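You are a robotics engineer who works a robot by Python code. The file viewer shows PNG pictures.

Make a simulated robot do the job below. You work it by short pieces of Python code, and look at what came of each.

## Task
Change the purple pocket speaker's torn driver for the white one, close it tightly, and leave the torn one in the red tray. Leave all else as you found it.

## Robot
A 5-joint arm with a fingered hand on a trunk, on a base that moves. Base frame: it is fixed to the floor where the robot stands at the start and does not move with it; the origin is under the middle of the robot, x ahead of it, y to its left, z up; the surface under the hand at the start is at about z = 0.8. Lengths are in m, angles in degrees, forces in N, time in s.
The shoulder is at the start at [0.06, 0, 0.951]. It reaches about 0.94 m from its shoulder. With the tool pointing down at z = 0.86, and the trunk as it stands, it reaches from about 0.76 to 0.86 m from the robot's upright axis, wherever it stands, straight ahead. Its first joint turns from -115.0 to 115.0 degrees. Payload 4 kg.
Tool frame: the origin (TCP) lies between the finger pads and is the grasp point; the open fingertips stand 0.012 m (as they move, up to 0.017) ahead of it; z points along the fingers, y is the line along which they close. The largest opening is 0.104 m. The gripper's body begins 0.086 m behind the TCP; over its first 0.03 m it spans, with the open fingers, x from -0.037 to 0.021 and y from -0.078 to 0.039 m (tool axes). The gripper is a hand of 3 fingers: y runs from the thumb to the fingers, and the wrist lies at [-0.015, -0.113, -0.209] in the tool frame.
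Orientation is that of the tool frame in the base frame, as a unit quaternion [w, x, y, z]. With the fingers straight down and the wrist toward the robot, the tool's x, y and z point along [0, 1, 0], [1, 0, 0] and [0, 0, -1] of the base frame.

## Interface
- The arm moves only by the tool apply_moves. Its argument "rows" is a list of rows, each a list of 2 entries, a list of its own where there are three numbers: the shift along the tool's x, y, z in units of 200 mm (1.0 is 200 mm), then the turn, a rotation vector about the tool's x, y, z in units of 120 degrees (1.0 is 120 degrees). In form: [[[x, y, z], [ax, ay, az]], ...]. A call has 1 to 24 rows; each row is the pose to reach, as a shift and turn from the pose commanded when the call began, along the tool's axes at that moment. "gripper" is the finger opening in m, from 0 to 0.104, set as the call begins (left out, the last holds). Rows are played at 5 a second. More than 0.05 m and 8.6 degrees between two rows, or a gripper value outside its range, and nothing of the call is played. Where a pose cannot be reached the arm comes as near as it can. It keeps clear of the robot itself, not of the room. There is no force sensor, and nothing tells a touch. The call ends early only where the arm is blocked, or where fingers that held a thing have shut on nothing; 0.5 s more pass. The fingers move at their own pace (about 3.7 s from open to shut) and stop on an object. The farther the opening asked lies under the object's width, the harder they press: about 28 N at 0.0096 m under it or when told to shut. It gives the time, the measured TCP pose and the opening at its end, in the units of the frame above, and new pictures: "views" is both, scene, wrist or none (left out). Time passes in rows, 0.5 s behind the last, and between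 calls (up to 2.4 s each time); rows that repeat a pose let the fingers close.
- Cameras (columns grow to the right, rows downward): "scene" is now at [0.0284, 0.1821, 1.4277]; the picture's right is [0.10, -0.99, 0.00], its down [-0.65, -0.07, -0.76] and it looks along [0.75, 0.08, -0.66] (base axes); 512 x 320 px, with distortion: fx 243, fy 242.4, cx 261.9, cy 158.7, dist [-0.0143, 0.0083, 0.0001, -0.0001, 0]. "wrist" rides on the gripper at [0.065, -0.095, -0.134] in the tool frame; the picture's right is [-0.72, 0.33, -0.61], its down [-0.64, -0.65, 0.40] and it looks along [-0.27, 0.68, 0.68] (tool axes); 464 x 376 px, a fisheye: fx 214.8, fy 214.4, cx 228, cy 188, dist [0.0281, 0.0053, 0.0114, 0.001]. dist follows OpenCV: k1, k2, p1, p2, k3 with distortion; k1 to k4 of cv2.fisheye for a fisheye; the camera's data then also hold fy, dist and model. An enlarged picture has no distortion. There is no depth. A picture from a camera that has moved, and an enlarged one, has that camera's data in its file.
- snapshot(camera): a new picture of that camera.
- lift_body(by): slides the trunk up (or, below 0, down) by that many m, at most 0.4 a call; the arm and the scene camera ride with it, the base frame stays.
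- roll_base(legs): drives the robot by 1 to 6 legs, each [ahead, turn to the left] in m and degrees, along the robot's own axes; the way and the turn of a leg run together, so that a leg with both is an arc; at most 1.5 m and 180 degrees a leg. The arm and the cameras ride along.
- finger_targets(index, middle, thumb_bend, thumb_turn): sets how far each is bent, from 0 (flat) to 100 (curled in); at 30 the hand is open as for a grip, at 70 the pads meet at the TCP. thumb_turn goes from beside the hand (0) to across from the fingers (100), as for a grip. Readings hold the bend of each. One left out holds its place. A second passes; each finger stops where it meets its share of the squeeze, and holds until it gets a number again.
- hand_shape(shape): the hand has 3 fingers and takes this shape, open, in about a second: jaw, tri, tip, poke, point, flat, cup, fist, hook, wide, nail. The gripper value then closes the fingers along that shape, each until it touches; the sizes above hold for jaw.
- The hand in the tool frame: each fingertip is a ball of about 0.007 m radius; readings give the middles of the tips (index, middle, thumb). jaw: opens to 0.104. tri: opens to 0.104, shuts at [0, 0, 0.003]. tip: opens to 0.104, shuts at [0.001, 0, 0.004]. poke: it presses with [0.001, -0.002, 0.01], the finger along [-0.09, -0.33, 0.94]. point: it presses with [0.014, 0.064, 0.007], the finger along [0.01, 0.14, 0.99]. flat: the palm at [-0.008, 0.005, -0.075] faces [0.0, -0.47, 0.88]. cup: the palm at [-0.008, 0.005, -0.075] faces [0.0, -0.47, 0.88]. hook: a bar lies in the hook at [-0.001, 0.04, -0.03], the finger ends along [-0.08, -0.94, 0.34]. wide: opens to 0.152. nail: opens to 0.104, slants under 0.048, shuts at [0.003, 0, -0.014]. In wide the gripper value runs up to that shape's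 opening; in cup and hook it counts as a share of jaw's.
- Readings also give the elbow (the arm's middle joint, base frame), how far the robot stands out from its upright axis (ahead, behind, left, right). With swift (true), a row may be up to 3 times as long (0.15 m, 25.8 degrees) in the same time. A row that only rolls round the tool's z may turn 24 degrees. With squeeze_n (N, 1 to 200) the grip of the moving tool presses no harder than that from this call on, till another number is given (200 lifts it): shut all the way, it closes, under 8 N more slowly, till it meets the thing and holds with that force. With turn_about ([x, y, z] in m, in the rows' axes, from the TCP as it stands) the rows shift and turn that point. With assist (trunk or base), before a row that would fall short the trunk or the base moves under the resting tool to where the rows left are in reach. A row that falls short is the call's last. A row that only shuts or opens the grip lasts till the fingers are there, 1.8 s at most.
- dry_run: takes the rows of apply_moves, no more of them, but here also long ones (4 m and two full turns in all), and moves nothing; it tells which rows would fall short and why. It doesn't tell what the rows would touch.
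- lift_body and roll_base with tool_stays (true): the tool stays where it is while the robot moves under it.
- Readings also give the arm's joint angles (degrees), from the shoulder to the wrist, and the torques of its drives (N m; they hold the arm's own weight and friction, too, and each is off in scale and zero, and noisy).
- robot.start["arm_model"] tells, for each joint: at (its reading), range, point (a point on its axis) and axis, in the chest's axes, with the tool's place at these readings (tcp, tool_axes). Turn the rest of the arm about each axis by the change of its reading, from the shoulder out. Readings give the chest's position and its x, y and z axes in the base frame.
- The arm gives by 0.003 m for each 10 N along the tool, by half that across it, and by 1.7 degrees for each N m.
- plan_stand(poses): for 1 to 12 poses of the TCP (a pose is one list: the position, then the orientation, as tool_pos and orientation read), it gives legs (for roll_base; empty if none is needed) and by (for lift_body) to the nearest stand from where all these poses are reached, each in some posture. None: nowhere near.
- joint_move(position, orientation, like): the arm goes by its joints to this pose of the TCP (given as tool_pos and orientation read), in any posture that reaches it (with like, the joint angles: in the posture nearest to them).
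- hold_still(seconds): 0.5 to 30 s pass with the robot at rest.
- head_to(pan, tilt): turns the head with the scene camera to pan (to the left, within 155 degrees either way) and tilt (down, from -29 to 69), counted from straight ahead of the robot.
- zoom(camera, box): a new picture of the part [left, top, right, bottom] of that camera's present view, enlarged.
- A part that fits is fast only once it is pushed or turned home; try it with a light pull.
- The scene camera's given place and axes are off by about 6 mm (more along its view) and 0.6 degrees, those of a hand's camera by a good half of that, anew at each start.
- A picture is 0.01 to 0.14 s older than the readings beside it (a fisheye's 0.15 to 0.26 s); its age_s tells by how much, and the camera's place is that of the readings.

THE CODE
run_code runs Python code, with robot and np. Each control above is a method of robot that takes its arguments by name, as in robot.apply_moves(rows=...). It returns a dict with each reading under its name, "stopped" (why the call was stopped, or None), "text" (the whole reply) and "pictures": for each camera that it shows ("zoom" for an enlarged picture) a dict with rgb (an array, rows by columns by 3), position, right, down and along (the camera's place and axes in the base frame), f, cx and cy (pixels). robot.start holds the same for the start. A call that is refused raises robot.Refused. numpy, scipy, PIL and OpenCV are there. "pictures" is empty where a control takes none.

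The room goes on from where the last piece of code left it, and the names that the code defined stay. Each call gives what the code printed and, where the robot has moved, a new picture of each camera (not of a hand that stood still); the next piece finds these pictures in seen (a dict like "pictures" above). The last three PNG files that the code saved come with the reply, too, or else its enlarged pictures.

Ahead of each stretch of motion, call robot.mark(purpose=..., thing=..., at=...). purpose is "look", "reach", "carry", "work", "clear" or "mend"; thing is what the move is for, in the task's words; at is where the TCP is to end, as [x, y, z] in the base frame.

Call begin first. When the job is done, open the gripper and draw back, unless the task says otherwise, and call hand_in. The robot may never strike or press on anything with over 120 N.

Request:
begin()

```text
The code runs in /workdir/runs/start0.
time_s: 0.0
tool_pos: [0.5584, 0.3747, 0.9569]
orientation: [-0.004, 0.464, 0.886, 0.002]
finger_gap: 0.1035
shape: jaw
bend: [30.0, 30.0, 30.0, 97.0]
fingertips: [[0.0059, 0.0581, 0.0028], [-0.0112, 0.0591, 0.0041], [-0.0003, -0.0587, 0.0027]]
joint angles: [-35.5, 22.4, 0.0, 87.7, 0.0, 32.9, 0.9]
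joint torques: [0.3, -22.7, -0.57, -6.34, 0.04, -0.61, 0.29]
elbow: [0.193, 0.094, 1.2513]
trunk travel left (down, up): [-0.464, 0.526]
robot x, y, heading: [-0.0003, 0.0035, 0.1]
stands out: [0.633, 0.286, 0.424, 0.326]
chest position: [0.0012, 0.0009, 0.9535]
chest axes: [[1.0, 0.0, 0.0], [0.0, 1.0, -0.0002], [0.0, 0.0002, 1.0]]
head pan, tilt: [5.8, 41.0]
at 0 s; pictures: scene, wrist
```

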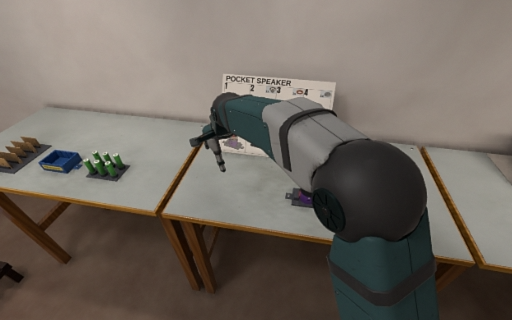

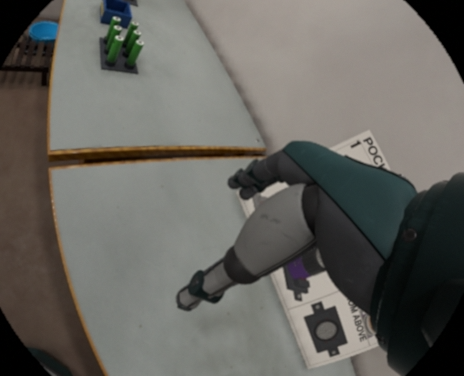

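```python
print(robot.start.keys())
print(robot.start['arm_model'])
for k,v in robot.start['pictures'].items():
    print(k,{a:b for a,b in v.items() if a!='rgb'})
r=robot.zoom(camera='scene',box=[210,60,350,170])
r=robot.zoom(camera='scene',box=[260,160,360,230])
r=robot.zoom(camera='wrist',box=[230,120,464,376])
print(r['text'])
```

```text
dict_keys(['stopped', 'text', 'time_s', 'tool_pos', 'orientation', 'finger_gap', 'shape', 'bend', 'fingertips', 'joint angles', 'joint torques', 'elbow', 'trunk travel left (down, up)', 'robot x, y, heading', 'stands out', 'chest position', 'chest axes', 'head pan, tilt', 'pictures', 'arm_model'])
{'at': [-35.47, 22.4, 0.0, 87.73, 0.0, 32.87, 0.88], 'range': [[-112.0, 112.0], [-18.0, 155.0], [0.0, 0.0], [2.0, 147.0], [0.0, 0.0], [-115.0, 115.0], [-172.0, 172.0]], 'point': [[0.06, -0.0001, -0.1019], [0.06, -0.0002, -0.0019], [0.0916, 0.0223, 0.0922], [0.1934, 0.0949, 0.2976], [0.2907, 0.1642, 0.2936], [0.4751, 0.2955, 0.2107], [0.5094, 0.32, 0.1548]], 'axis': [[0.0, 0.0002, -1.0], [-0.5802, 0.8145, 0.0001], [0.0, 0.0, 0.0], [-0.5802, 0.8145, 0.0001], [0.0, 0.0, 0.0], [-0.5802, 0.8145, 0.0001], [0.4901, 0.3493, -0.7986]], 'slides': [False, False, False, False, False, False, False], 'tcp': [0.5586, 0.3742, 0.0016], 'tool_axes': [[-0.5701, 0.8215, 0.0094], [0.8215, 0.5701, 0.0], [-0.0054, 0.0077, -1.0]]}
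scene {'position': array([0.0284, 0.1821, 1.4277]), 'right': array([ 1.009e-01, -9.949e-01,  2.000e-04]), 'down': array([-0.6523, -0.0663, -0.755 ]), 'along': array([ 0.7512,  0.0761, -0.6557]), 'f': 243.0, 'cx': 261.9, 'cy': 158.7, 'fy': 242.4, 'dist': array([-0.0143,  0.0083,  0.0001, -0.0001,  0.    ]), 'model': 'radial', 'age_s': 0.04}
wrist {'position': array([0.4458, 0.3729, 1.0909]), 'right': array([ 0.6814, -0.4097,  0.6065]), 'down': array([-0.1742, -0.8956, -0.4093]), 'along': array([ 0.7109,  0.1732, -0.6816]), 'f': 214.8, 'cx': 228.0, 'cy': 188.0, 'fy': 214.4, 'dist': array([0.0281, 0.0053, 0.0114, 0.001 ]), 'model': 'fisheye', 'age_s': 0.156}
0.81 times; it has an f, cx and cy of its own
at 0 s; pictures: 002_zoom.png, 003_zoom.png, 004_zoom.png
```

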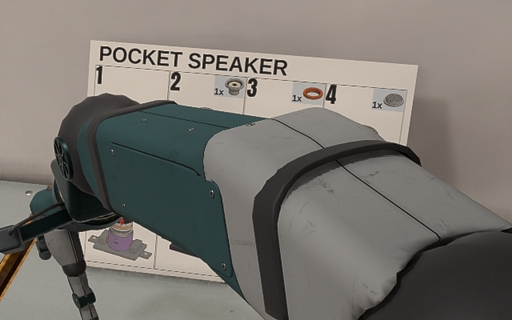

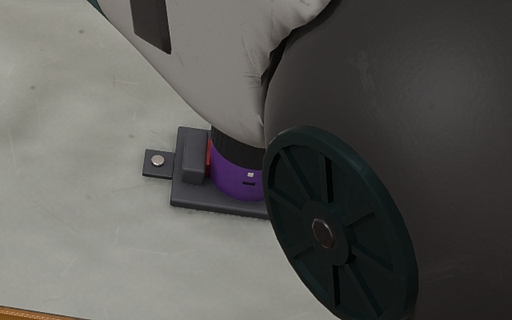

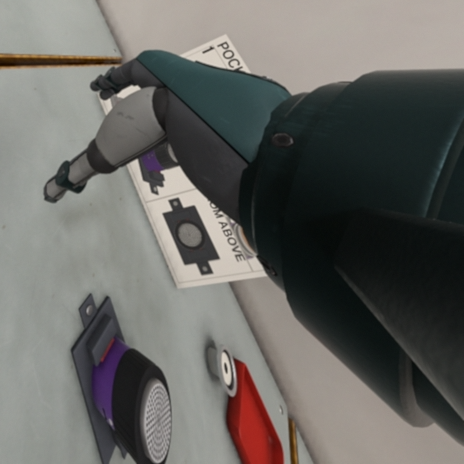

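```python
import cv2
from PIL import Image
from scipy.spatial.transform import Rotation as Rot
def info(p): return {a:b for a,b in p.items() if a!='rgb'}
z=robot.zoom(camera='wrist',box=[230,120,464,376]); zw0=z['pictures']['zoom']; print(info(zw0))
z=robot.zoom(camera='wrist',box=[200,250,400,376]); print(info(z['pictures']['zoom']))
z=robot.zoom(camera='wrist',box=[270,230,400,376]); print(info(z['pictures']['zoom']))
z=robot.zoom(camera='scene',box=[212,115,272,160]); print(info(z['pictures']['zoom']))
```

```text
{'position': array([0.4458, 0.3729, 1.0909]), 'right': array([ 0.6814, -0.4097,  0.6065]), 'down': array([-0.1742, -0.8956, -0.4093]), 'along': array([ 0.7109,  0.1732, -0.6816]), 'f': 174.3, 'cx': 90.1, 'cy': 90.1, 'age_s': 0.156}
{'position': array([0.4458, 0.3729, 1.0909]), 'right': array([ 0.6814, -0.4097,  0.6065]), 'down': array([-0.1742, -0.8956, -0.4093]), 'along': array([ 0.7109,  0.1732, -0.6816]), 'f': 301.4, 'cx': 51.4, 'cy': -39.0, 'age_s': 0.156}
{'position': array([0.4458, 0.3729, 1.0909]), 'right': array([ 0.6814, -0.4097,  0.6065]), 'down': array([-0.1742, -0.8956, -0.4093]), 'along': array([ 0.7109,  0.1732, -0.6816]), 'f': 357.4, 'cx': -48.5, 'cy': -71.9, 'age_s': 0.156}
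{'position': array([0.0284, 0.1821, 1.4277]), 'right': array([ 1.009e-01, -9.949e-01,  2.000e-04]), 'down': array([-0.6523, -0.0663, -0.755 ]), 'along': array([ 0.7512,  0.0761, -0.6557]), 'f': 1722.3, 'cx': 397.2, 'cy': 310.5, 'age_s': 0.04}
at 0 s; pictures: 006_zoom.png, 007_zoom.png, 008_zoom.png
```

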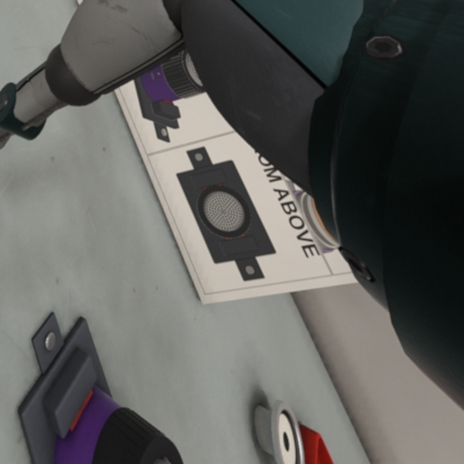

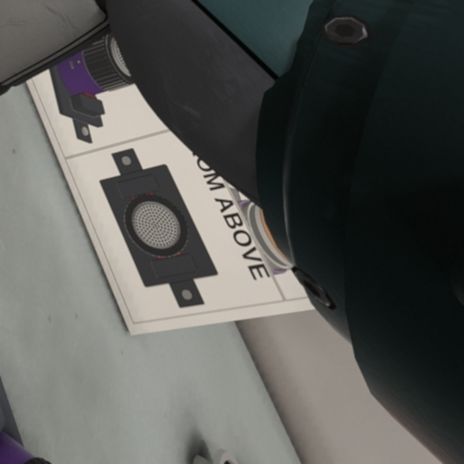

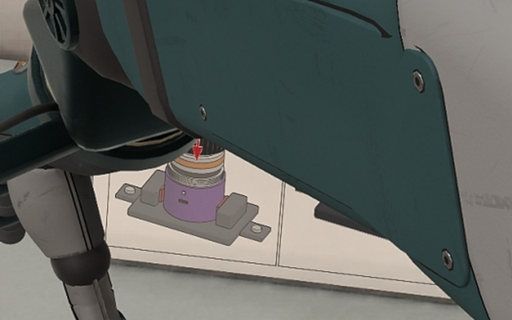

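```python
am=robot.start['arm_model']
AT=np.array(am['at']);PT=np.array(am['point']);AX=np.array(am['axis']);RNG=np.array(am['range'])
T0=np.eye(4);T0[:3,:3]=np.array(am['tool_axes']).T;T0[:3,3]=am['tcp']
u,s,vt=np.linalg.svd(T0[:3,:3]);T0[:3,:3]=u@vt
J=[0,1,3,5,6]
def fk_chest(q,upto=7):
    T=np.eye(4)
    for i in J:
        if i>=upto: break
        a=AX[i]/np.linalg.norm(AX[i]);R=Rot.from_rotvec(a*np.radians(q[i]-AT[i])).as_matrix()
        M=np.eye(4);M[:3,:3]=R;M[:3,3]=PT[i]-R@PT[i];T=T@M
    return T@T0 if upto==7 else T
def q2R(q): return Rot.from_quat([q[1],q[2],q[3],q[0]]).as_matrix()
def R2q(R):
    x,y,z,w=Rot.from_matrix(R).as_quat();return [float(w),float(x),float(y),float(z)]
def ray(p,u,v):
    if 'dist' in p and p.get('model')=='fisheye':
        K=np.array([[p['f'],0,p['cx']],[0,p['fy'],p['cy']],[0,0,1.]])
        x,y=cv2.fisheye.undistortPoints(np.array([[[u,v]]],float),K,np.array(p['dist'],float))[0,0]
    elif 'dist' in p:
        K=np.array([[p['f'],0,p['cx']],[0,p['fy'],p['cy']],[0,0,1.]])
        x,y=cv2.undistortPoints(np.array([[[u,v]]],float),K,np.array(p['dist'],float))[0,0]
    else:
        x=(u-p['cx'])/p['f'];y=(v-p['cy'])/p.get('fy',p['f'])
    d=p['along']+x*p['right']+y*p['down'];return d/np.linalg.norm(d)
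def onz(p,u,v,z):
    d=ray(p,u,v);return p['position']+d*(z-p['position'][2])/d[2]
def proj(p,X):
    X=np.atleast_2d(X)-p['position'];c=np.stack([X@p['right'],X@p['down'],X@p['along']],1)
    if 'dist' in p and p.get('model')=='fisheye':
        r=np.hypot(c[:,0],c[:,1]);th=np.arctan2(r,c[:,2]);k=p['dist']
        td=th*(1+k[0]*th**2+k[1]*th**4+k[2]*th**6+k[3]*th**8)
        return np.stack([p['cx']+p['f']*td*c[:,0]/r,p['cy']+p['fy']*td*c[:,1]/r],1)
    x=c[:,0]/c[:,2];y=c[:,1]/c[:,2]
    if 'dist' in p:
        k=p['dist'];r2=x*x+y*y;g=1+k[0]*r2+k[1]*r2*r2;x,y=x*g,y*g
    return np.stack([p['cx']+p['f']*x,p['cy']+p.get('fy',p['f'])*y],1)
def tri(obs):
    A=np.zeros((3,3));b=np.zeros(3)
    for p,u,v in obs:
        d=ray(p,u,v);M=np.eye(3)-np.outer(d,d);A+=M;b+=M@p['position']
    X=np.linalg.solve(A,b)
    res=[np.linalg.norm(np.cross(X-p['position'],ray(p,u,v))) for p,u,v in obs]
    return X,np.round(res,4)
np.set_printoptions(precision=4,suppress=True,linewidth=160)
S0=robot.start['pictures']['scene'];W0=robot.start['pictures']['wrist']
zs=robot.zoom(camera='scene',box=[260,160,360,230])['pictures']['zoom']
print('bolt',tri([(zs,158,160),(zw0,88,309)]))
print('white',onz(zw0,212,365,0.8),'tray',onz(zw0,255,420,0.8),'cap',onz(zw0,155,420,0.87))
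print('sheet br',onz(zw0,178,288,0.8),'sheet bl',onz(zw0,92,88,0.8),onz(S0,260,156,0.8))
print('edge',onz(S0,165,213,0.8),onz(S0,330,240,0.8),onz(S0,472,261,0.8),onz(S0,420,147,0.8))
print(robot.plan_stand(poses=[[0.57,0.08,0.87,0,0.65,0.76,0]]))
```

```text
bolt (array([0.5616, 0.1481, 0.8075]), array([0.0019, 0.0019]))
white [ 0.7398 -0.1187  0.8   ] tray [ 0.784  -0.2565  0.8   ] cap [0.5598 0.0723 0.87  ]
sheet br [0.7423 0.0094 0.8   ] sheet bl [0.7586 0.4508 0.8   ] [0.7631 0.2642 0.8   ]
edge [0.4576 0.5311 0.8   ] [0.4151 0.0263 0.8   ] [ 0.3898 -0.3438  0.8   ] [ 0.8893 -0.3971  0.8   ]
{'stopped': None, 'text': 'legs: [[0.075, 0.0]]\nby: 0.0', 'legs': [[0.075, 0.0]], 'by': 0.0, 'pictures': {}}
at 0 s; pictures: scene, wrist, 009_zoom.png
```

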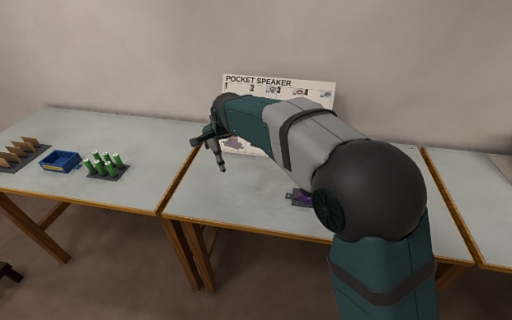

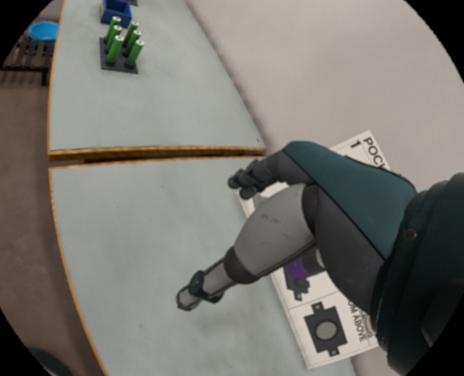

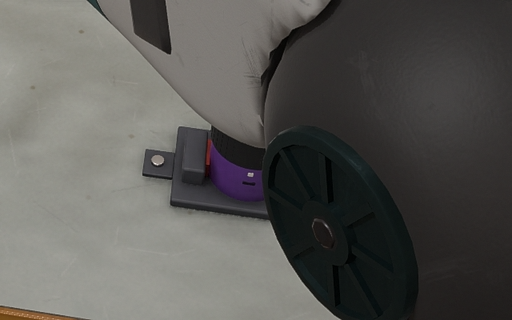

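```python
from scipy.optimize import least_squares
ST={'r':robot.start}
def chestT(r=None):
    r=r or ST['r'];T=np.eye(4);A=np.array(r['chest axes']).T
    u,s,vt=np.linalg.svd(A);T[:3,:3]=u@vt;T[:3,3]=r['chest position'];return T
def measT(r=None):
    r=r or ST['r'];T=np.eye(4);T[:3,:3]=q2R(r['orientation']);T[:3,3]=r['tool_pos'];return T
def mkq(x,phi,psi): return np.array([x[0],x[1],0,x[2],0,phi-x[1]-x[2],psi])
def ik(p,phi,psi,ref=(0,0,0),C=None):
    C=chestT() if C is None else C
    ref=np.r_[ref,1.]
    f=lambda x:((C@fk_chest(mkq(x,phi,psi)))@ref)[:3]-p
    s=least_squares(f,[0,30,80],xtol=1e-12,ftol=1e-12,gtol=1e-14)
    q=mkq(s.x,phi,psi)
    return C@fk_chest(q),q,np.linalg.norm(s.fun)
def rows_of(Ts,Tc):
    rows=[]
    for T in Ts:
        D=np.linalg.inv(Tc)@T
        rows.append([(D[:3,3]/0.2).tolist(),(Rot.from_matrix(D[:3,:3]).as_rotvec(degrees=True)/120).tolist()])
    return rows
def steps(Ts,Tc):
    out=[];P=Tc
    for T in Ts:
        D=np.linalg.inv(P)@T;out.append((np.linalg.norm(D[:3,3]),np.linalg.norm(Rot.from_matrix(D[:3,:3]).as_rotvec(degrees=True))));P=T
    return np.array(out)
CMD={'T':measT()}
q0=np.array(robot.start['joint angles'])
print(chestT()@fk_chest(q0));print(measT())
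def smooth(n): 
    t=np.arange(1,n+1)/n;return 0.5*t+0.5*(3*t*t-2*t**3)
p0=measT()[:3,3];p1=np.array([0.57,-0.02,1.0])
Ts=[]
for s in smooth(14):
    T,q,e=ik(p0+(p1-p0)*s,143+s*15,0.9*(1-s));Ts.append(T)
print(q,e,steps(Ts,CMD['T']).max(0))
print(robot.dry_run(rows=rows_of(Ts,CMD['T']))['text'])
cam=(T@np.array([0.065,-0.095,-0.134,1]))[:3];wr=(T@np.array([-0.015,-0.113,-0.209,1]))[:3]
print(cam,proj(S0,cam),wr,proj(S0,wr),proj(S0,p1),proj(S0,[0.56,0.075,0.87]),proj(S0,[0.74,-0.12,0.8]))
```

```text
[[-0.5703  0.8214 -0.0055  0.5596]
 [ 0.8214  0.5703  0.0077  0.3754]
 [ 0.0094 -0.0001 -1.      0.9552]
 [ 0.      0.      0.      1.    ]]
[[-0.5695  0.822  -0.0052  0.5584]
 [ 0.8219  0.5695  0.0073  0.3747]
 [ 0.0089 -0.0002 -1.      0.9569]
 [ 0.      0.      0.      1.    ]]
[ 4.027  10.7623  0.     92.7467  0.     54.491   0.    ] 9.954082089788857e-13 [0.0353 3.8651]
every row is in reach
fingertips at the last pose, as now bent (base frame): [[0.626, -0.018, 0.981], [0.626, -0.035, 0.979], [0.513, -0.016, 1.012]]
[0.5176 0.0489 1.154 ] [[344.0633 111.9783]] [ 0.514  -0.0311  1.2311] [[394.1724  80.744 ]] [[354.1741 152.5885]] [[313.2552 184.7498]] [[359.6757 166.4994]]
at 0 s; pictures: scene, wrist
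```

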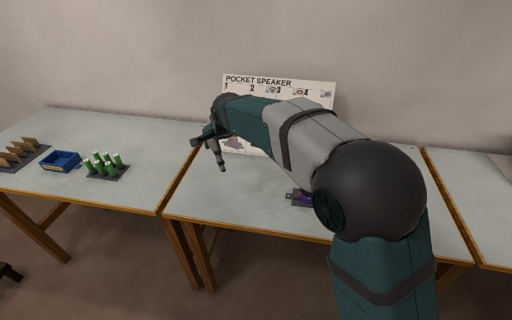

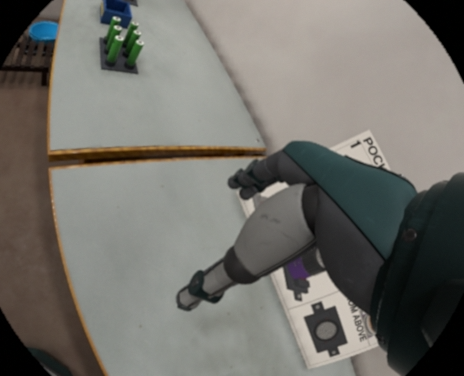

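```python
def brief(r):
    for k in ['stopped','time_s','tool_pos','orientation','finger_gap','bend','fingertips','joint angles','joint torques','chest position','robot x, y, heading']:
        if k in r: print(k,':',r[k])
def play(Ts,verbose=True,**kw):
    r=robot.apply_moves(rows=rows_of(Ts,CMD['T']),**kw)
    ST['r']=r
    if r['stopped'] is None: CMD['T']=Ts[-1].copy()
    else: CMD['T']=measT(r); print(r['text'])
    if verbose: brief(r)
    D=np.linalg.inv(Ts[-1])@measT(r)
    print('err pos',measT(r)[:3,3]-Ts[-1][:3,3],'rot',Rot.from_matrix(D[:3,:3]).as_rotvec(degrees=True))
    return r
robot.mark(purpose='look',thing='pocket speaker and its instruction sheet',at=p1.tolist())
r=play(Ts,views='both');print(r['text'])
S1=r['pictures']['scene'];W1=r['pictures']['wrist']
def Z(cam,box): return robot.zoom(camera=cam,box=[int(b) for b in box])['pictures']['zoom']
a=Z('scene',[205,68,350,172]);b=Z('scene',[215,78,285,125]);c=Z('scene',[270,82,340,130])
```

```text
stopped : None
time_s : 3.9
tool_pos : [0.5701, -0.0212, 0.9986]
orientation : [-0.095, 0.725, 0.677, -0.088]
finger_gap : 0.1037
bend : [30.0, 30.0, 30.0, 97.0]
fingertips : [[0.0059, 0.0581, 0.0028], [-0.0112, 0.0591, 0.0041], [-0.0003, -0.0587, 0.0027]]
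joint angles : [3.9, 11.0, 0.0, 93.1, 0.0, 53.8, -0.1]
joint torques : [-0.15, -17.65, -0.68, -5.76, 0.07, -0.47, 0.28]
chest position : [0.0012, 0.0008, 0.9535]
robot x, y, heading : [-0.0003, 0.0035, 0.1]
err pos [ 0.0001 -0.0012 -0.0014] rot [-0.1292  0.0303 -0.1177]
time_s: 3.9
tool_pos: [0.5701, -0.0212, 0.9986]
orientation: [-0.095, 0.725, 0.677, -0.088]
finger_gap: 0.1037
shape: jaw
bend: [30.0, 30.0, 30.0, 97.0]
fingertips: [[0.0059, 0.0581, 0.0028], [-0.0112, 0.0591, 0.0041], [-0.0003, -0.0587, 0.0027]]
joint angles: [3.9, 11.0, 0.0, 93.1, 0.0, 53.8, -0.1]
joint torques: [-0.15, -17.65, -0.68, -5.76, 0.07, -0.47, 0.28]
elbow: [0.1598, -0.0057, 1.2784]
joints allow a turn about the tool's z of: [0.0, 0.0]
trunk travel left (down, up): [-0.464, 0.526]
robot x, y, heading: [-0.0003, 0.0035, 0.1]
stands out: [0.654, 0.286, 0.326, 0.326]
chest position: [0.0012, 0.0008, 0.9535]
chest axes: [[1.0, 0.0, -0.0001], [0.0, 1.0, -0.0001], [0.0001, 0.0001, 1.0]]
head pan, tilt: [5.8, 41.0]
at 4 s; pictures: scene, wrist, 015_zoom.png, 016_zoom.png, 017_zoom.png
```

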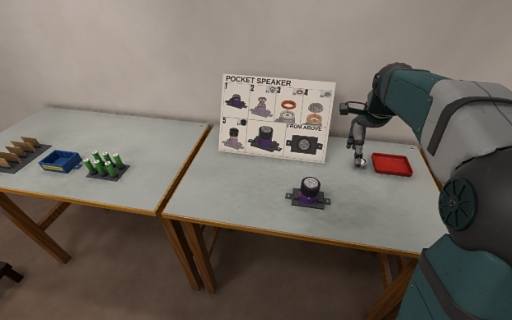

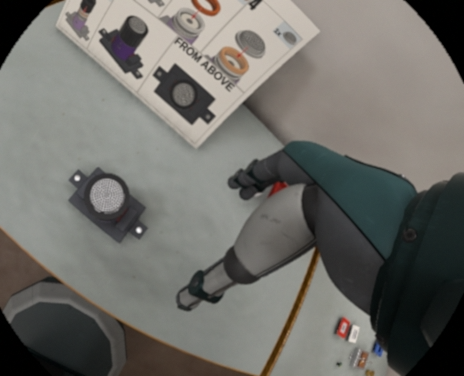

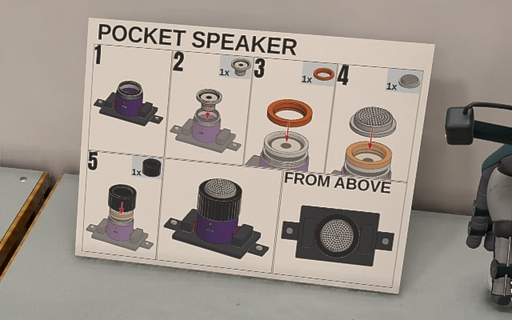

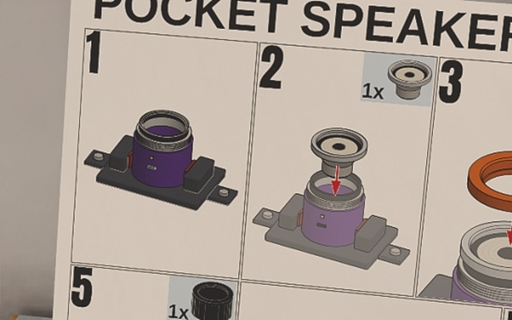

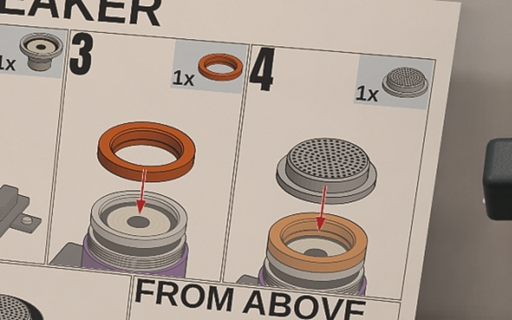

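```python
def up(p,k=2): 
    im=p['rgb'] if isinstance(p,dict) else p
    return cv2.resize(np.ascontiguousarray(im),None,fx=k,fy=k,interpolation=cv2.INTER_CUBIC)
def save(n,im): Image.fromarray(im).save(n)
a=Z('scene',[218,120,288,158]);save('a.png',up(a))
zs1=Z('scene',[280,172,340,212]);save('b.png',up(zs1))
zw1=Z('wrist',[62,155,152,245]);save('c.png',up(zw1))
print(info(zs1),info(zw1))
```

```text
{'position': array([0.0284, 0.182 , 1.4277]), 'right': array([ 0.1009, -0.9949,  0.0001]), 'down': array([-0.6523, -0.0662, -0.755 ]), 'along': array([ 0.7512,  0.0761, -0.6557]), 'f': 1934.5, 'cx': -127.5, 'cy': -106.6, 'age_s': 0.042} {'position': array([0.5167, 0.0495, 1.1519]), 'right': array([ 0.4224, -0.7498,  0.5093]), 'down': array([-0.7764, -0.5892, -0.2237]), 'along': array([ 0.4678, -0.301 , -0.8311]), 'f': 769.5, 'cx': 747.3, 'cy': 176.4, 'age_s': 0.159}
at 4 s; pictures: a.png, b.png, c.png
```

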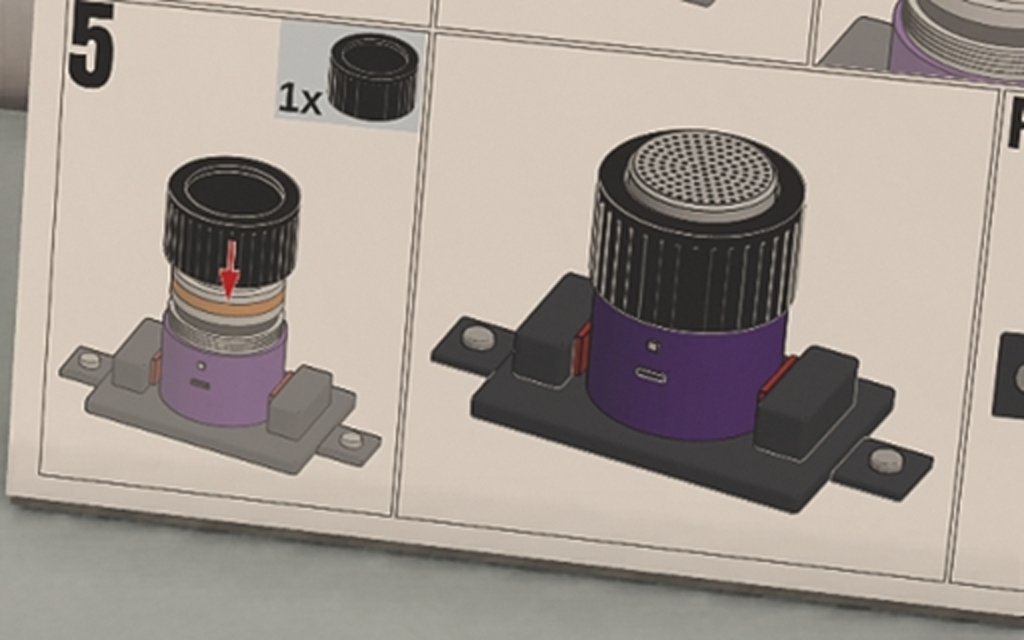

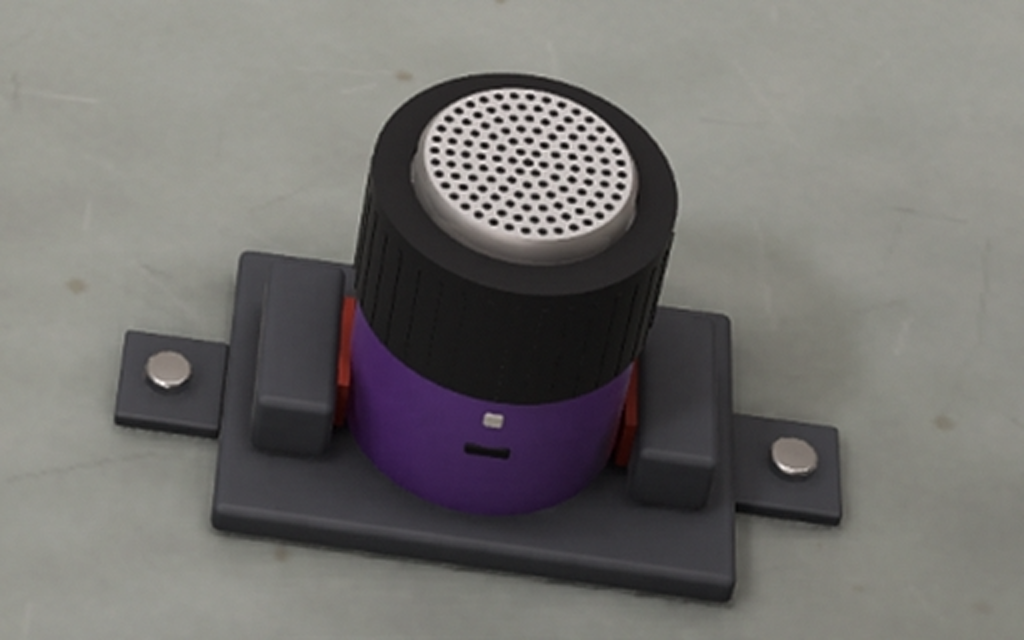

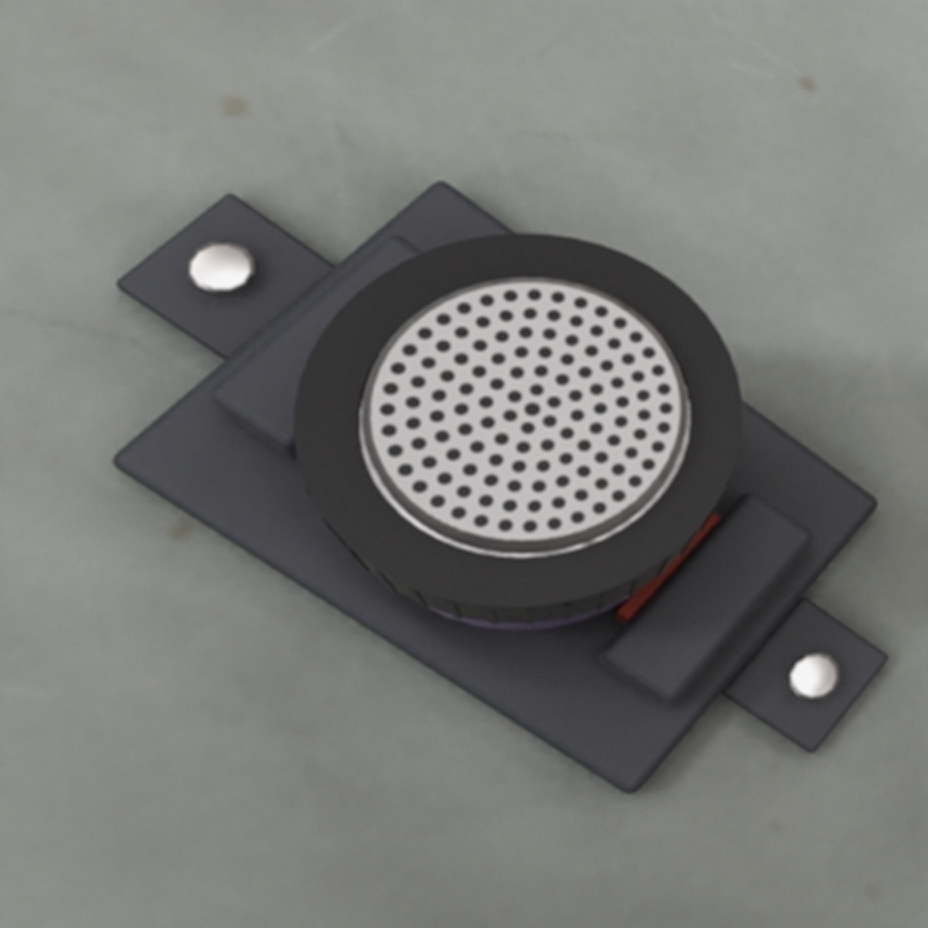

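```python
pairs={'grille':((529,162),(532,409)),'lbolt':((168,368),(221,266)),'rbolt':((794,455),(814,675)),'ltf':((116,416),(118,285)),'ltb':((128,331),(230,194)),
'pbl':((242,252),(441,181)),'pfl':((213,512),(113,461)),'pfr':((733,580),(631,793)),'pbr':((730,316),(877,503)),'rtb':((838,427),(887,657)),'rtf':((840,515),(812,751)),
's1':((76,286),(233,105)),'s2':((403,75),(808,83)),'s3':((281,553),(180,529))}
for k,(a,b) in pairs.items():
    print(k,*tri([(zs1,a[0]/2,a[1]/2),(zw1,b[0]/2,b[1]/2)]))
def circ(c,r,n=90):
    t=np.linspace(0,2*np.pi,n);return np.array(c)+r*np.stack([np.cos(t),np.sin(t),0*t],1)
def fitcirc(P):
    P=np.array(P)[:,:2];A=np.c_[2*P,np.ones(len(P))];x=np.linalg.lstsq(A,(P**2).sum(1),rcond=None)[0]
    r=np.sqrt(x[2]+x[0]**2+x[1]**2);return x[:2],r,np.std(np.linalg.norm(P-x[:2],axis=1))
for z in [0.870,0.875,0.88,0.885]:
    print(z,'collar',fitcirc([onz(zw1,u/2,v/2,z) for u,v in [(295,425),(520,234),(741,405),(520,603),(370,290),(680,290)]]),fitcirc([onz(zs1,u/2,v/2,z) for u,v in [(510,73),(678,200),(371,170),(540,295),(420,95),(630,115)]]))
    print('  grille',fitcirc([onz(zw1,u/2,v/2,z) for u,v in [(371,410),(530,280),(682,405),(525,540)]]),fitcirc([onz(zs1,u/2,v/2,z) for u,v in [(424,155),(520,89),(634,172),(540,238)]]))
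zs1b=Z('scene',[340,135,420,185]);save('a.png',up(zs1b))
a=Z('scene',[246,84,282,122]);save('b.png',up(a))
zw1b=Z('wrist',[150,0,280,100]);save('c.png',up(zw1b))
```

```text
grille [0.5573 0.0835 0.8834] [0. 0.]
lbolt [0.5616 0.1473 0.8099] [0.0005 0.0005]
rbolt [0.5536 0.0204 0.8077] [0.0002 0.0002]
ltf [0.5507 0.1573 0.8062] [0.0008 0.0008]
ltb [0.5734 0.1557 0.807 ] [0.0005 0.0005]
pbl [0.5954 0.1322 0.8101] [0.0005 0.0005]
pfl [0.526  0.1373 0.8085] [0.0008 0.0008]
pfr [0.5193 0.0356 0.8091] [0.0002 0.0002]
pbr [0.5887 0.0306 0.8094] [0.0003 0.0003]
rtb [0.5642 0.0101 0.8052] [0.0003 0.0003]
rtf [0.5415 0.0118 0.8047] [0. 0.]
s1 [0.5877 0.1671 0.804 ] [0.0004 0.0004]
s2 [0.6583 0.0962 0.8046] [0. 0.]
s3 [0.5218 0.1235 0.8028] [0.0005 0.0005]
0.87 collar (array([0.5587, 0.0844]), np.float64(0.029592815230057794), np.float64(0.00023413407678222713)) (array([0.5651, 0.0822]), np.float64(0.029780819217792073), np.float64(0.00020152205082861284))
  grille (array([0.5596, 0.0851]), np.float64(0.020887193275818356), np.float64(4.8878063357289774e-05)) (array([0.5704, 0.0811]), np.float64(0.020387403218199388), np.float64(0.00015120911134373026))
0.875 collar (array([0.558 , 0.0838]), np.float64(0.029067933796386607), np.float64(0.0002299812907449342)) (array([0.5603, 0.0831]), np.float64(0.029513822452344865), np.float64(0.0001997153263277335))
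  grille (array([0.5589, 0.0845]), np.float64(0.020516721596569733), np.float64(4.801112360280229e-05)) (array([0.5655, 0.082 ]), np.float64(0.02020462212425436), np.float64(0.0001498534621475268))
0.88 collar (array([0.5572, 0.0832]), np.float64(0.028543052362717692), np.float64(0.0002258285047076446)) (array([0.5555, 0.084 ]), np.float64(0.02924682568690297), np.float64(0.00019790860182684948))
  grille (array([0.5581, 0.0839]), np.float64(0.0201462499173294), np.float64(4.714418384831822e-05)) (array([0.5607, 0.0829]), np.float64(0.020021841030308973), np.float64(0.00014849781295132495))
0.885 collar (array([0.5565, 0.0826]), np.float64(0.028018170929063155), np.float64(0.0002216757186703774)) (array([0.5507, 0.0849]), np.float64(0.02897982892145038), np.float64(0.00019610187732595056))
  grille (array([0.5574, 0.0832]), np.float64(0.019775778238081004), np.float64(4.6277244093850375e-05)) (array([0.5558, 0.0838]), np.float64(0.01983905993637037), np.float64(0.0001471421637551538))
at 4 s; pictures: a.png, b.png, c.png
```

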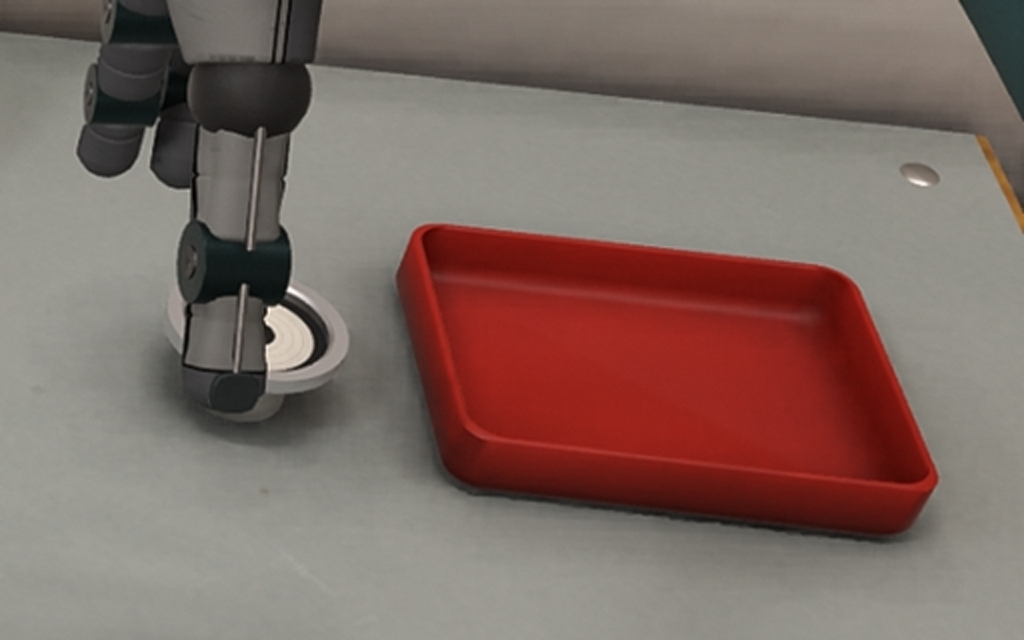

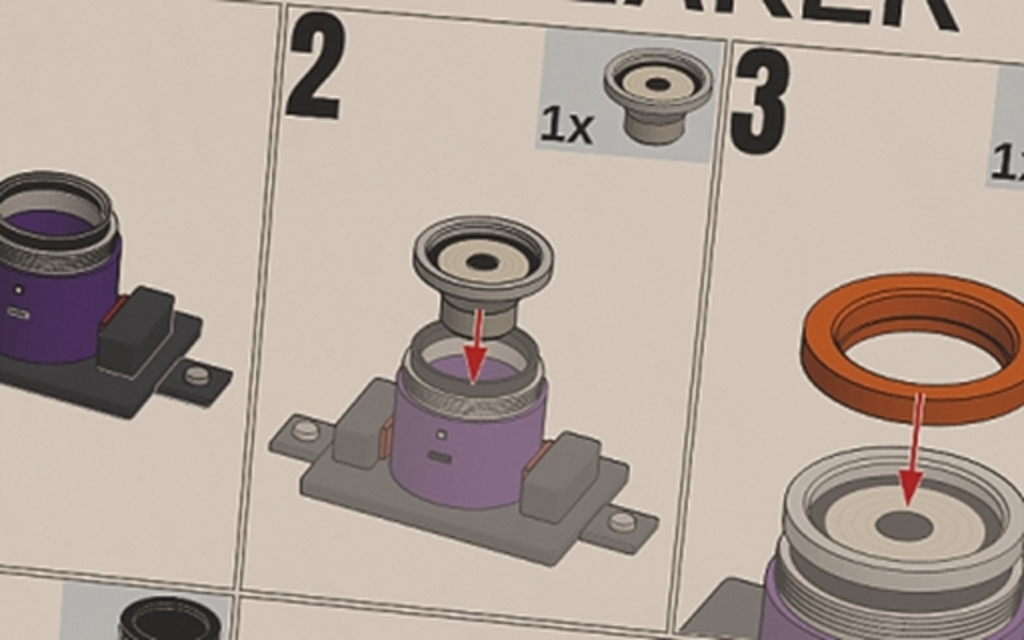

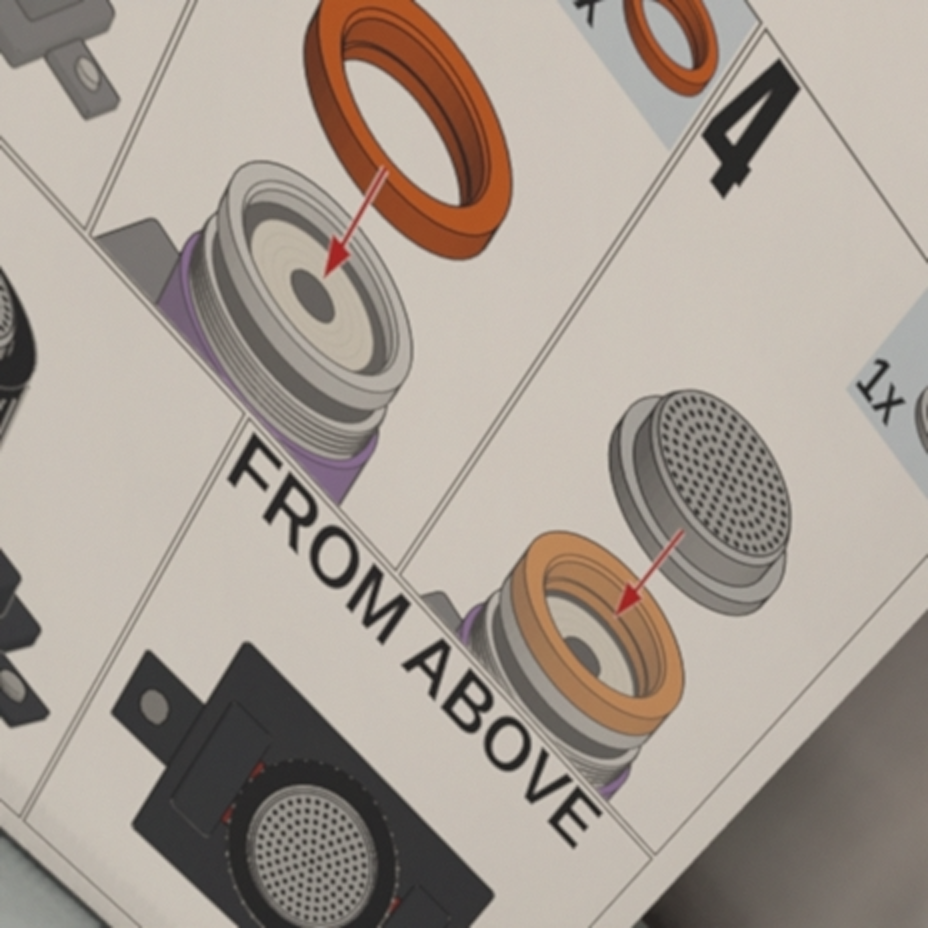

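```python
R1=ST['r']
def tips(r=None):
    r=r or ST['r'];T=measT(r);return np.array(r['fingertips'])@T[:3,:3].T+T[:3,3]
def draw(p,curves=(),pts=(),k=2,col=(0,255,0),gam=1.0):
    im=up(p,k).copy()
    if gam!=1: im=(255*(im/255.)**gam).astype(np.uint8)
    for c in curves:
        P=proj(p,c)*k;cv2.polylines(im,[np.round(P*16).astype(np.int32)],False,col,1,cv2.LINE_AA,4)
    for X in pts:
        u,v=proj(p,X)[0]*k;cv2.drawMarker(im,(int(round(u)),int(round(v))),(255,255,0),cv2.MARKER_CROSS,10,1)
    return im
def ball(p,X,r=0.007):
    d=X-p['position'];d/=np.linalg.norm(d);a=np.cross(d,[0,0,1.]);a/=np.linalg.norm(a);b=np.cross(d,a);t=np.linspace(0,2*np.pi,40)[:,None]
    return X+r*(a*np.cos(t)+b*np.sin(t))
zt=Z('scene',[335,130,385,172])
save('a.png',draw(zt,[ball(zt,X) for X in tips()],tips(),gam=0.7))
zwt=Z('wrist',[165,160,305,320])
save('b.png',draw(zwt,[ball(zwt,X) for X in tips()],tips(),gam=0.7))
REF=[Z('scene',[289,174,333,204]) for i in range(4)]
ref1=dict(REF[0]);ref1['rgb']=np.mean([p['rgb'] for p in REF],0).astype(np.uint8)
C0=np.array([0.5573,0.0835])
save('c.png',draw(ref1,[circ([*C0,0.878],0.029),circ([*C0,0.847],0.029),circ([*C0,0.809],0.027)],gam=0.5))
print(info(ref1))
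```

```text
{'position': array([0.0284, 0.182 , 1.4277]), 'right': array([ 0.1009, -0.9949,  0.0001]), 'down': array([-0.6523, -0.0662, -0.755 ]), 'along': array([ 0.7512,  0.0761, -0.6557]), 'f': 2581.0, 'cx': -266.2, 'cy': -163.1, 'age_s': 0.042}
at 4 s; pictures: a.png, b.png, c.png
```

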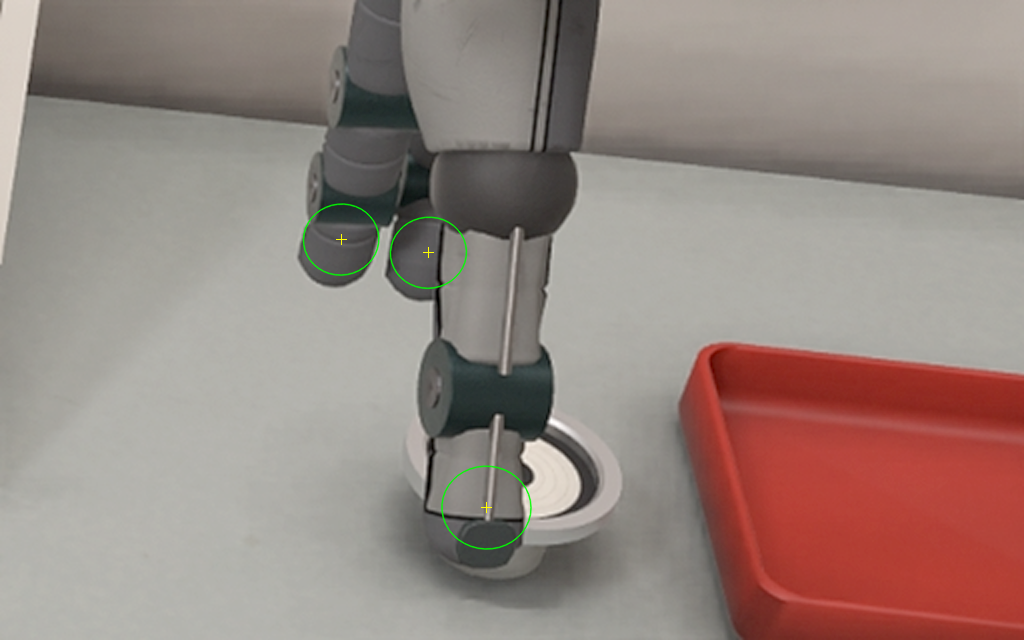

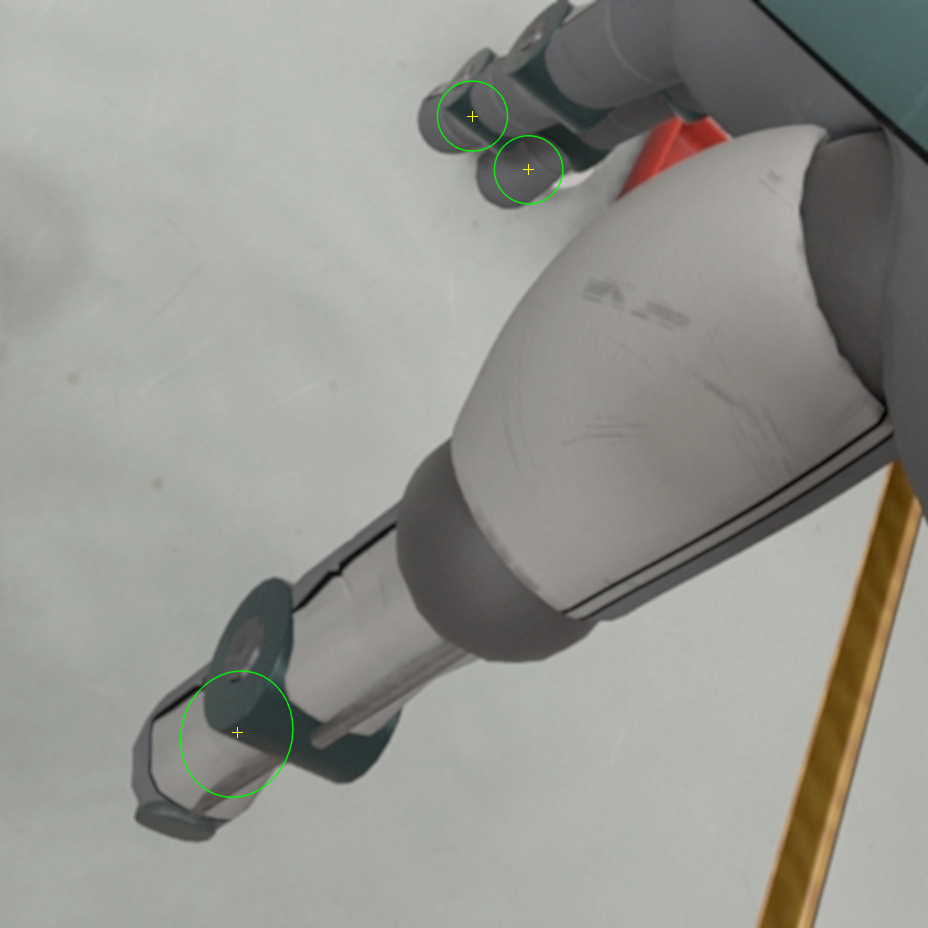

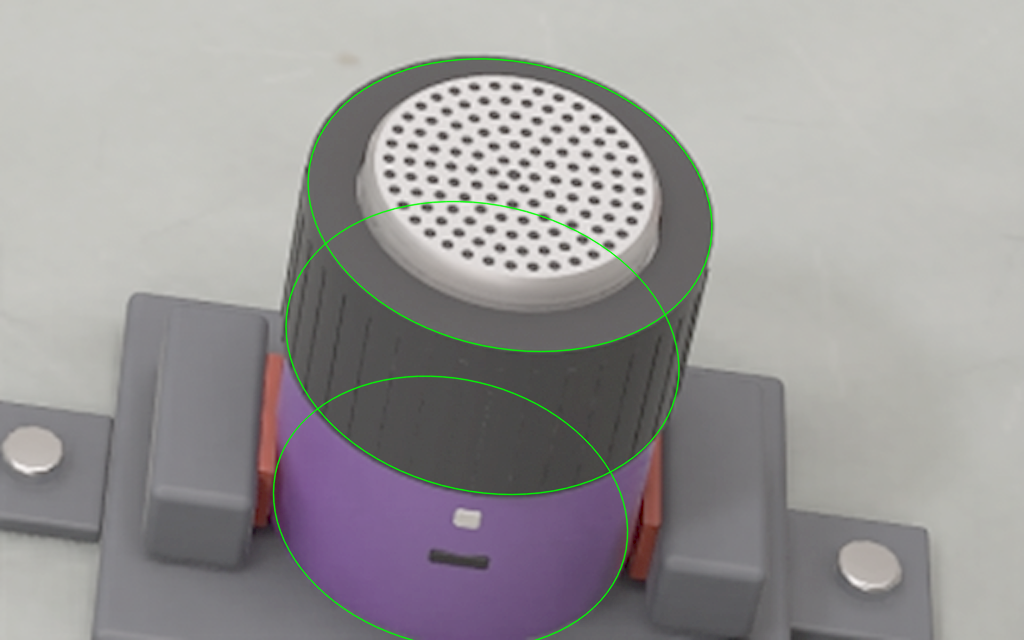

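```python
def mk5(x): return np.array([x[0],x[1],0,x[2],0,x[3],x[4]])
def iky(p,yaw,ref=(0,0,0),eps=0,C=None):
    """pinch line level (or eps deg down) with world yaw"""
    C=chestT() if C is None else C
    ref4=np.r_[ref,1.];c,s=np.cos(np.radians(yaw)),np.sin(np.radians(yaw))
    yd=np.array([c*np.cos(np.radians(eps)),s*np.cos(np.radians(eps)),-np.sin(np.radians(eps))])
    _,q,_=ik(p,143,0,ref,C)
    def f(x):
        T=C@fk_chest(mk5(x));return np.r_[(T@ref4)[:3]-p,0.2*(T[:3,1]-yd)]
    s_=least_squares(f,q[J],xtol=1e-12,ftol=1e-12,gtol=1e-14)
    q=mk5(s_.x);return C@fk_chest(q),q,np.linalg.norm(s_.fun)
def ikdown(p,ref=(0,0,0),C=None,zd=(0,0,1)):
    """tool vector zd straight down"""
    C=chestT() if C is None else C
    ref4=np.r_[ref,1.];_,q,_=ik(p,143,0,ref,C);zd=np.array(zd)/np.linalg.norm(zd)
    def f(x):
        T=C@fk_chest(mk5(x));return np.r_[(T@ref4)[:3]-p,0.2*(T[:3,:3]@zd)[:2]]
    s_=least_squares(f,q[J],xtol=1e-12,ftol=1e-12,gtol=1e-14)
    q=mk5(s_.x);return C@fk_chest(q),q,np.linalg.norm(s_.fun)
def yawof(T): return np.degrees(np.arctan2(T[1,1],T[0,1]))
RC=np.array([-0.001,0,0.009])
T,q,e=ikdown([*C0,0.863],RC);Y0=yawof(T);print(Y0,q)
for g in [-45,-40,-35,-20,0,20,35,40,45]:
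    T,q,e=iky([*C0,0.863],Y0+g,RC);print(g,q[J],round(e,6),'cam',(T@np.array([0.065,-0.095,-0.134,1]))[:3],'wrist',(T@np.array([-0.015,-0.113,-0.209,1]))[:3],'tilt',np.degrees(np.arccos(-T[2,2])).round(1))
def phipsi(T):
    C=chestT();_,q,_=ik(T[:3,3],143,0)
    def f(x):
        M=C@fk_chest(mk5(x));return np.r_[M[:3,3]-T[:3,3],0.2*Rot.from_matrix(M[:3,:3].T@T[:3,:3]).as_rotvec()]
    x=least_squares(f,q[J]).x;return x[1]+x[2]+x[3],x[4]
def seg(Ta,Tb,n,ref=(0,0,0),ease=True):
    r4=np.r_[ref,1.];pa=(Ta@r4)[:3];pb=(Tb@r4)[:3];a=np.array(phipsi(Ta));b=np.array(phipsi(Tb))
    ss=smooth(n) if ease else np.arange(1,n+1)/n
    return [ik(pa+(pb-pa)*s,*(a+(b-a)*s),ref)[0] for s in ss]
Tpre=iky([*C0,0.912],Y0-35,RC)[0]
Ts=seg(CMD['T'],Tpre,9,RC)
print(steps(Ts,CMD['T']).max(0))
test=Ts+[iky([*C0,0.863],Y0+g,RC)[0] for g in np.linspace(-40,40,15)]
print(robot.dry_run(rows=rows_of(test,CMD['T']))['text'])
```

```text
7.883632872447695 [ -7.8829   9.5674   0.     120.3175   0.      13.1056  -0.0104]
-45 [ -4.7204   6.9052 138.1615 -18.9543  56.6259] 0.0 cam [0.4527 0.1028 1.0131] wrist [0.3722 0.0262 1.0145] tilt 42.4
-40 [ -4.9262   6.3957 134.1584  -9.5012  48.9546] 0.0 cam [0.4625 0.1111 1.0182] wrist [0.3896 0.0288 1.0344] tilt 34.7
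-35 [ -5.184    6.631  130.8502  -2.8893  41.9874] 0.0 cam [0.4681 0.1178 1.0202] wrist [0.4038 0.0316 1.048 ] tilt 28.4
-20 [ -6.1851   8.2603 124.0656   8.3267  23.1438] 0.0 cam [0.4704 0.1311 1.0179] wrist [0.4326 0.0408 1.0706] tilt 14.4
code9:25: RuntimeWarning: invalid value encountered in arccos
  T,q,e=iky([*C0,0.863],Y0+g,RC);print(g,q[J],round(e,6),'cam',(T@np.array([0.065,-0.095,-0.134,1]))[:3],'wrist',(T@np.array([-0.015,-0.113,-0.209,1]))[:3],'tilt',np.degrees(np.arccos(-T[2,2])).round(1))
0 [ -7.8829   9.5674 120.3175  13.1056  -0.0104] 0.0 cam [0.4541 0.1358 1.006 ] wrist [0.4473 0.0541 1.081 ] tilt nan
20 [ -9.8113   8.9193 121.799    9.9982 -22.8667] 0.0 cam [0.427  0.1267 0.9854] wrist [0.4387 0.066  1.0777] tilt 14.2
35 [-11.3166   7.1868 127.0511   0.8172 -40.9662] 0.0 cam [0.4028 0.1102 0.9592] wrist [0.4143 0.0715 1.0627] tilt 27.6
40 [-11.8225   6.5513 129.8993  -4.5711 -47.492 ] 0.0 cam [0.3945 0.1027 0.9463] wrist [0.4015 0.0721 1.0529] tilt 33.3
45 [-12.3321   6.16   133.4926 -12.0377 -54.5037] 0.0 cam [0.3862 0.0938 0.9297] wrist [0.3856 0.0718 1.0387] tilt 40.1
[0.0179 5.8008]
every row is in reach
fingertips at the last pose, as now bent (base frame): [[0.59, 0.132, 0.863], [0.601, 0.123, 0.871], [0.515, 0.043, 0.867]]
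at 4 s; pictures: scene, wrist
```

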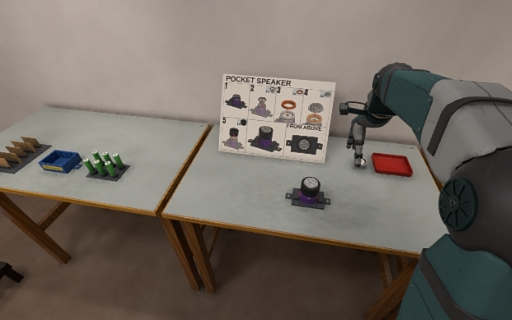

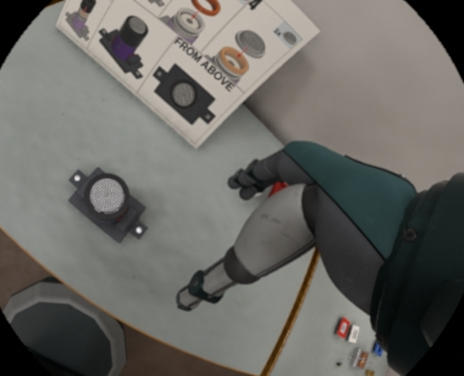

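```python
Tpre=iky([*C0,1.005],Y0-40,RC)[0]
Ts=seg(CMD['T'],Tpre,9,RC)
print(steps(Ts,CMD['T']).max(0))
robot.mark(purpose='reach',thing='black collar of the pocket speaker',at=[float(C0[0]),float(C0[1]),0.87])
r=play(Ts,gripper=0.088,views='both');R2=r;S2=r['pictures']['scene'];W2=r['pictures']['wrist']
def zoomat(cam,base,X,half,aspect=None):
    u,v=proj(base,X)[0]
    if cam=='scene': box=[u-half*1.6,v-half,u+half*1.6,v+half]
    else: box=[u-half,v-half,u+half,v+half]
    H,W=base['rgb'].shape[:2]
    return Z(cam,[max(0,box[0]),max(0,box[1]),min(W,box[2]),min(H,box[3])])
zw2=zoomat('wrist',W2,[*C0,0.84],50);zs2=zoomat('scene',S2,[0.72,-0.10,0.815],14)
save('a.png',up(zw2));save('b.png',up(zs2))
print(tips())
```

```text
[0.0141 6.9158]
stopped : None
time_s : 6.2
tool_pos : [0.5543, 0.0795, 1.0122]
orientation : [-0.145, 0.836, 0.46, 0.26]
finger_gap : 0.0855
bend : [37.0, 36.0, 37.0, 98.0]
fingertips : [[0.0057, 0.0509, 0.004], [-0.0113, 0.0511, 0.0041], [-0.0004, -0.0523, 0.0027]]
joint angles : [-4.9, -7.4, 0.0, 122.8, 0.0, 15.8, 49.1]
joint torques : [-0.59, -11.17, -0.62, -6.21, 0.03, -0.71, 0.23]
chest position : [0.0011, 0.0008, 0.9535]
robot x, y, heading : [-0.0003, 0.0035, 0.1]
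err pos [-0.0007 -0.0004 -0.0008] rot [ 0.0487 -0.0072  0.2562]
[[0.601  0.0582 1.012 ]
 [0.5937 0.0463 1.0022]
 [0.5107 0.1085 1.0099]]
at 6 s; pictures: scene, wrist, a.png, b.png
```

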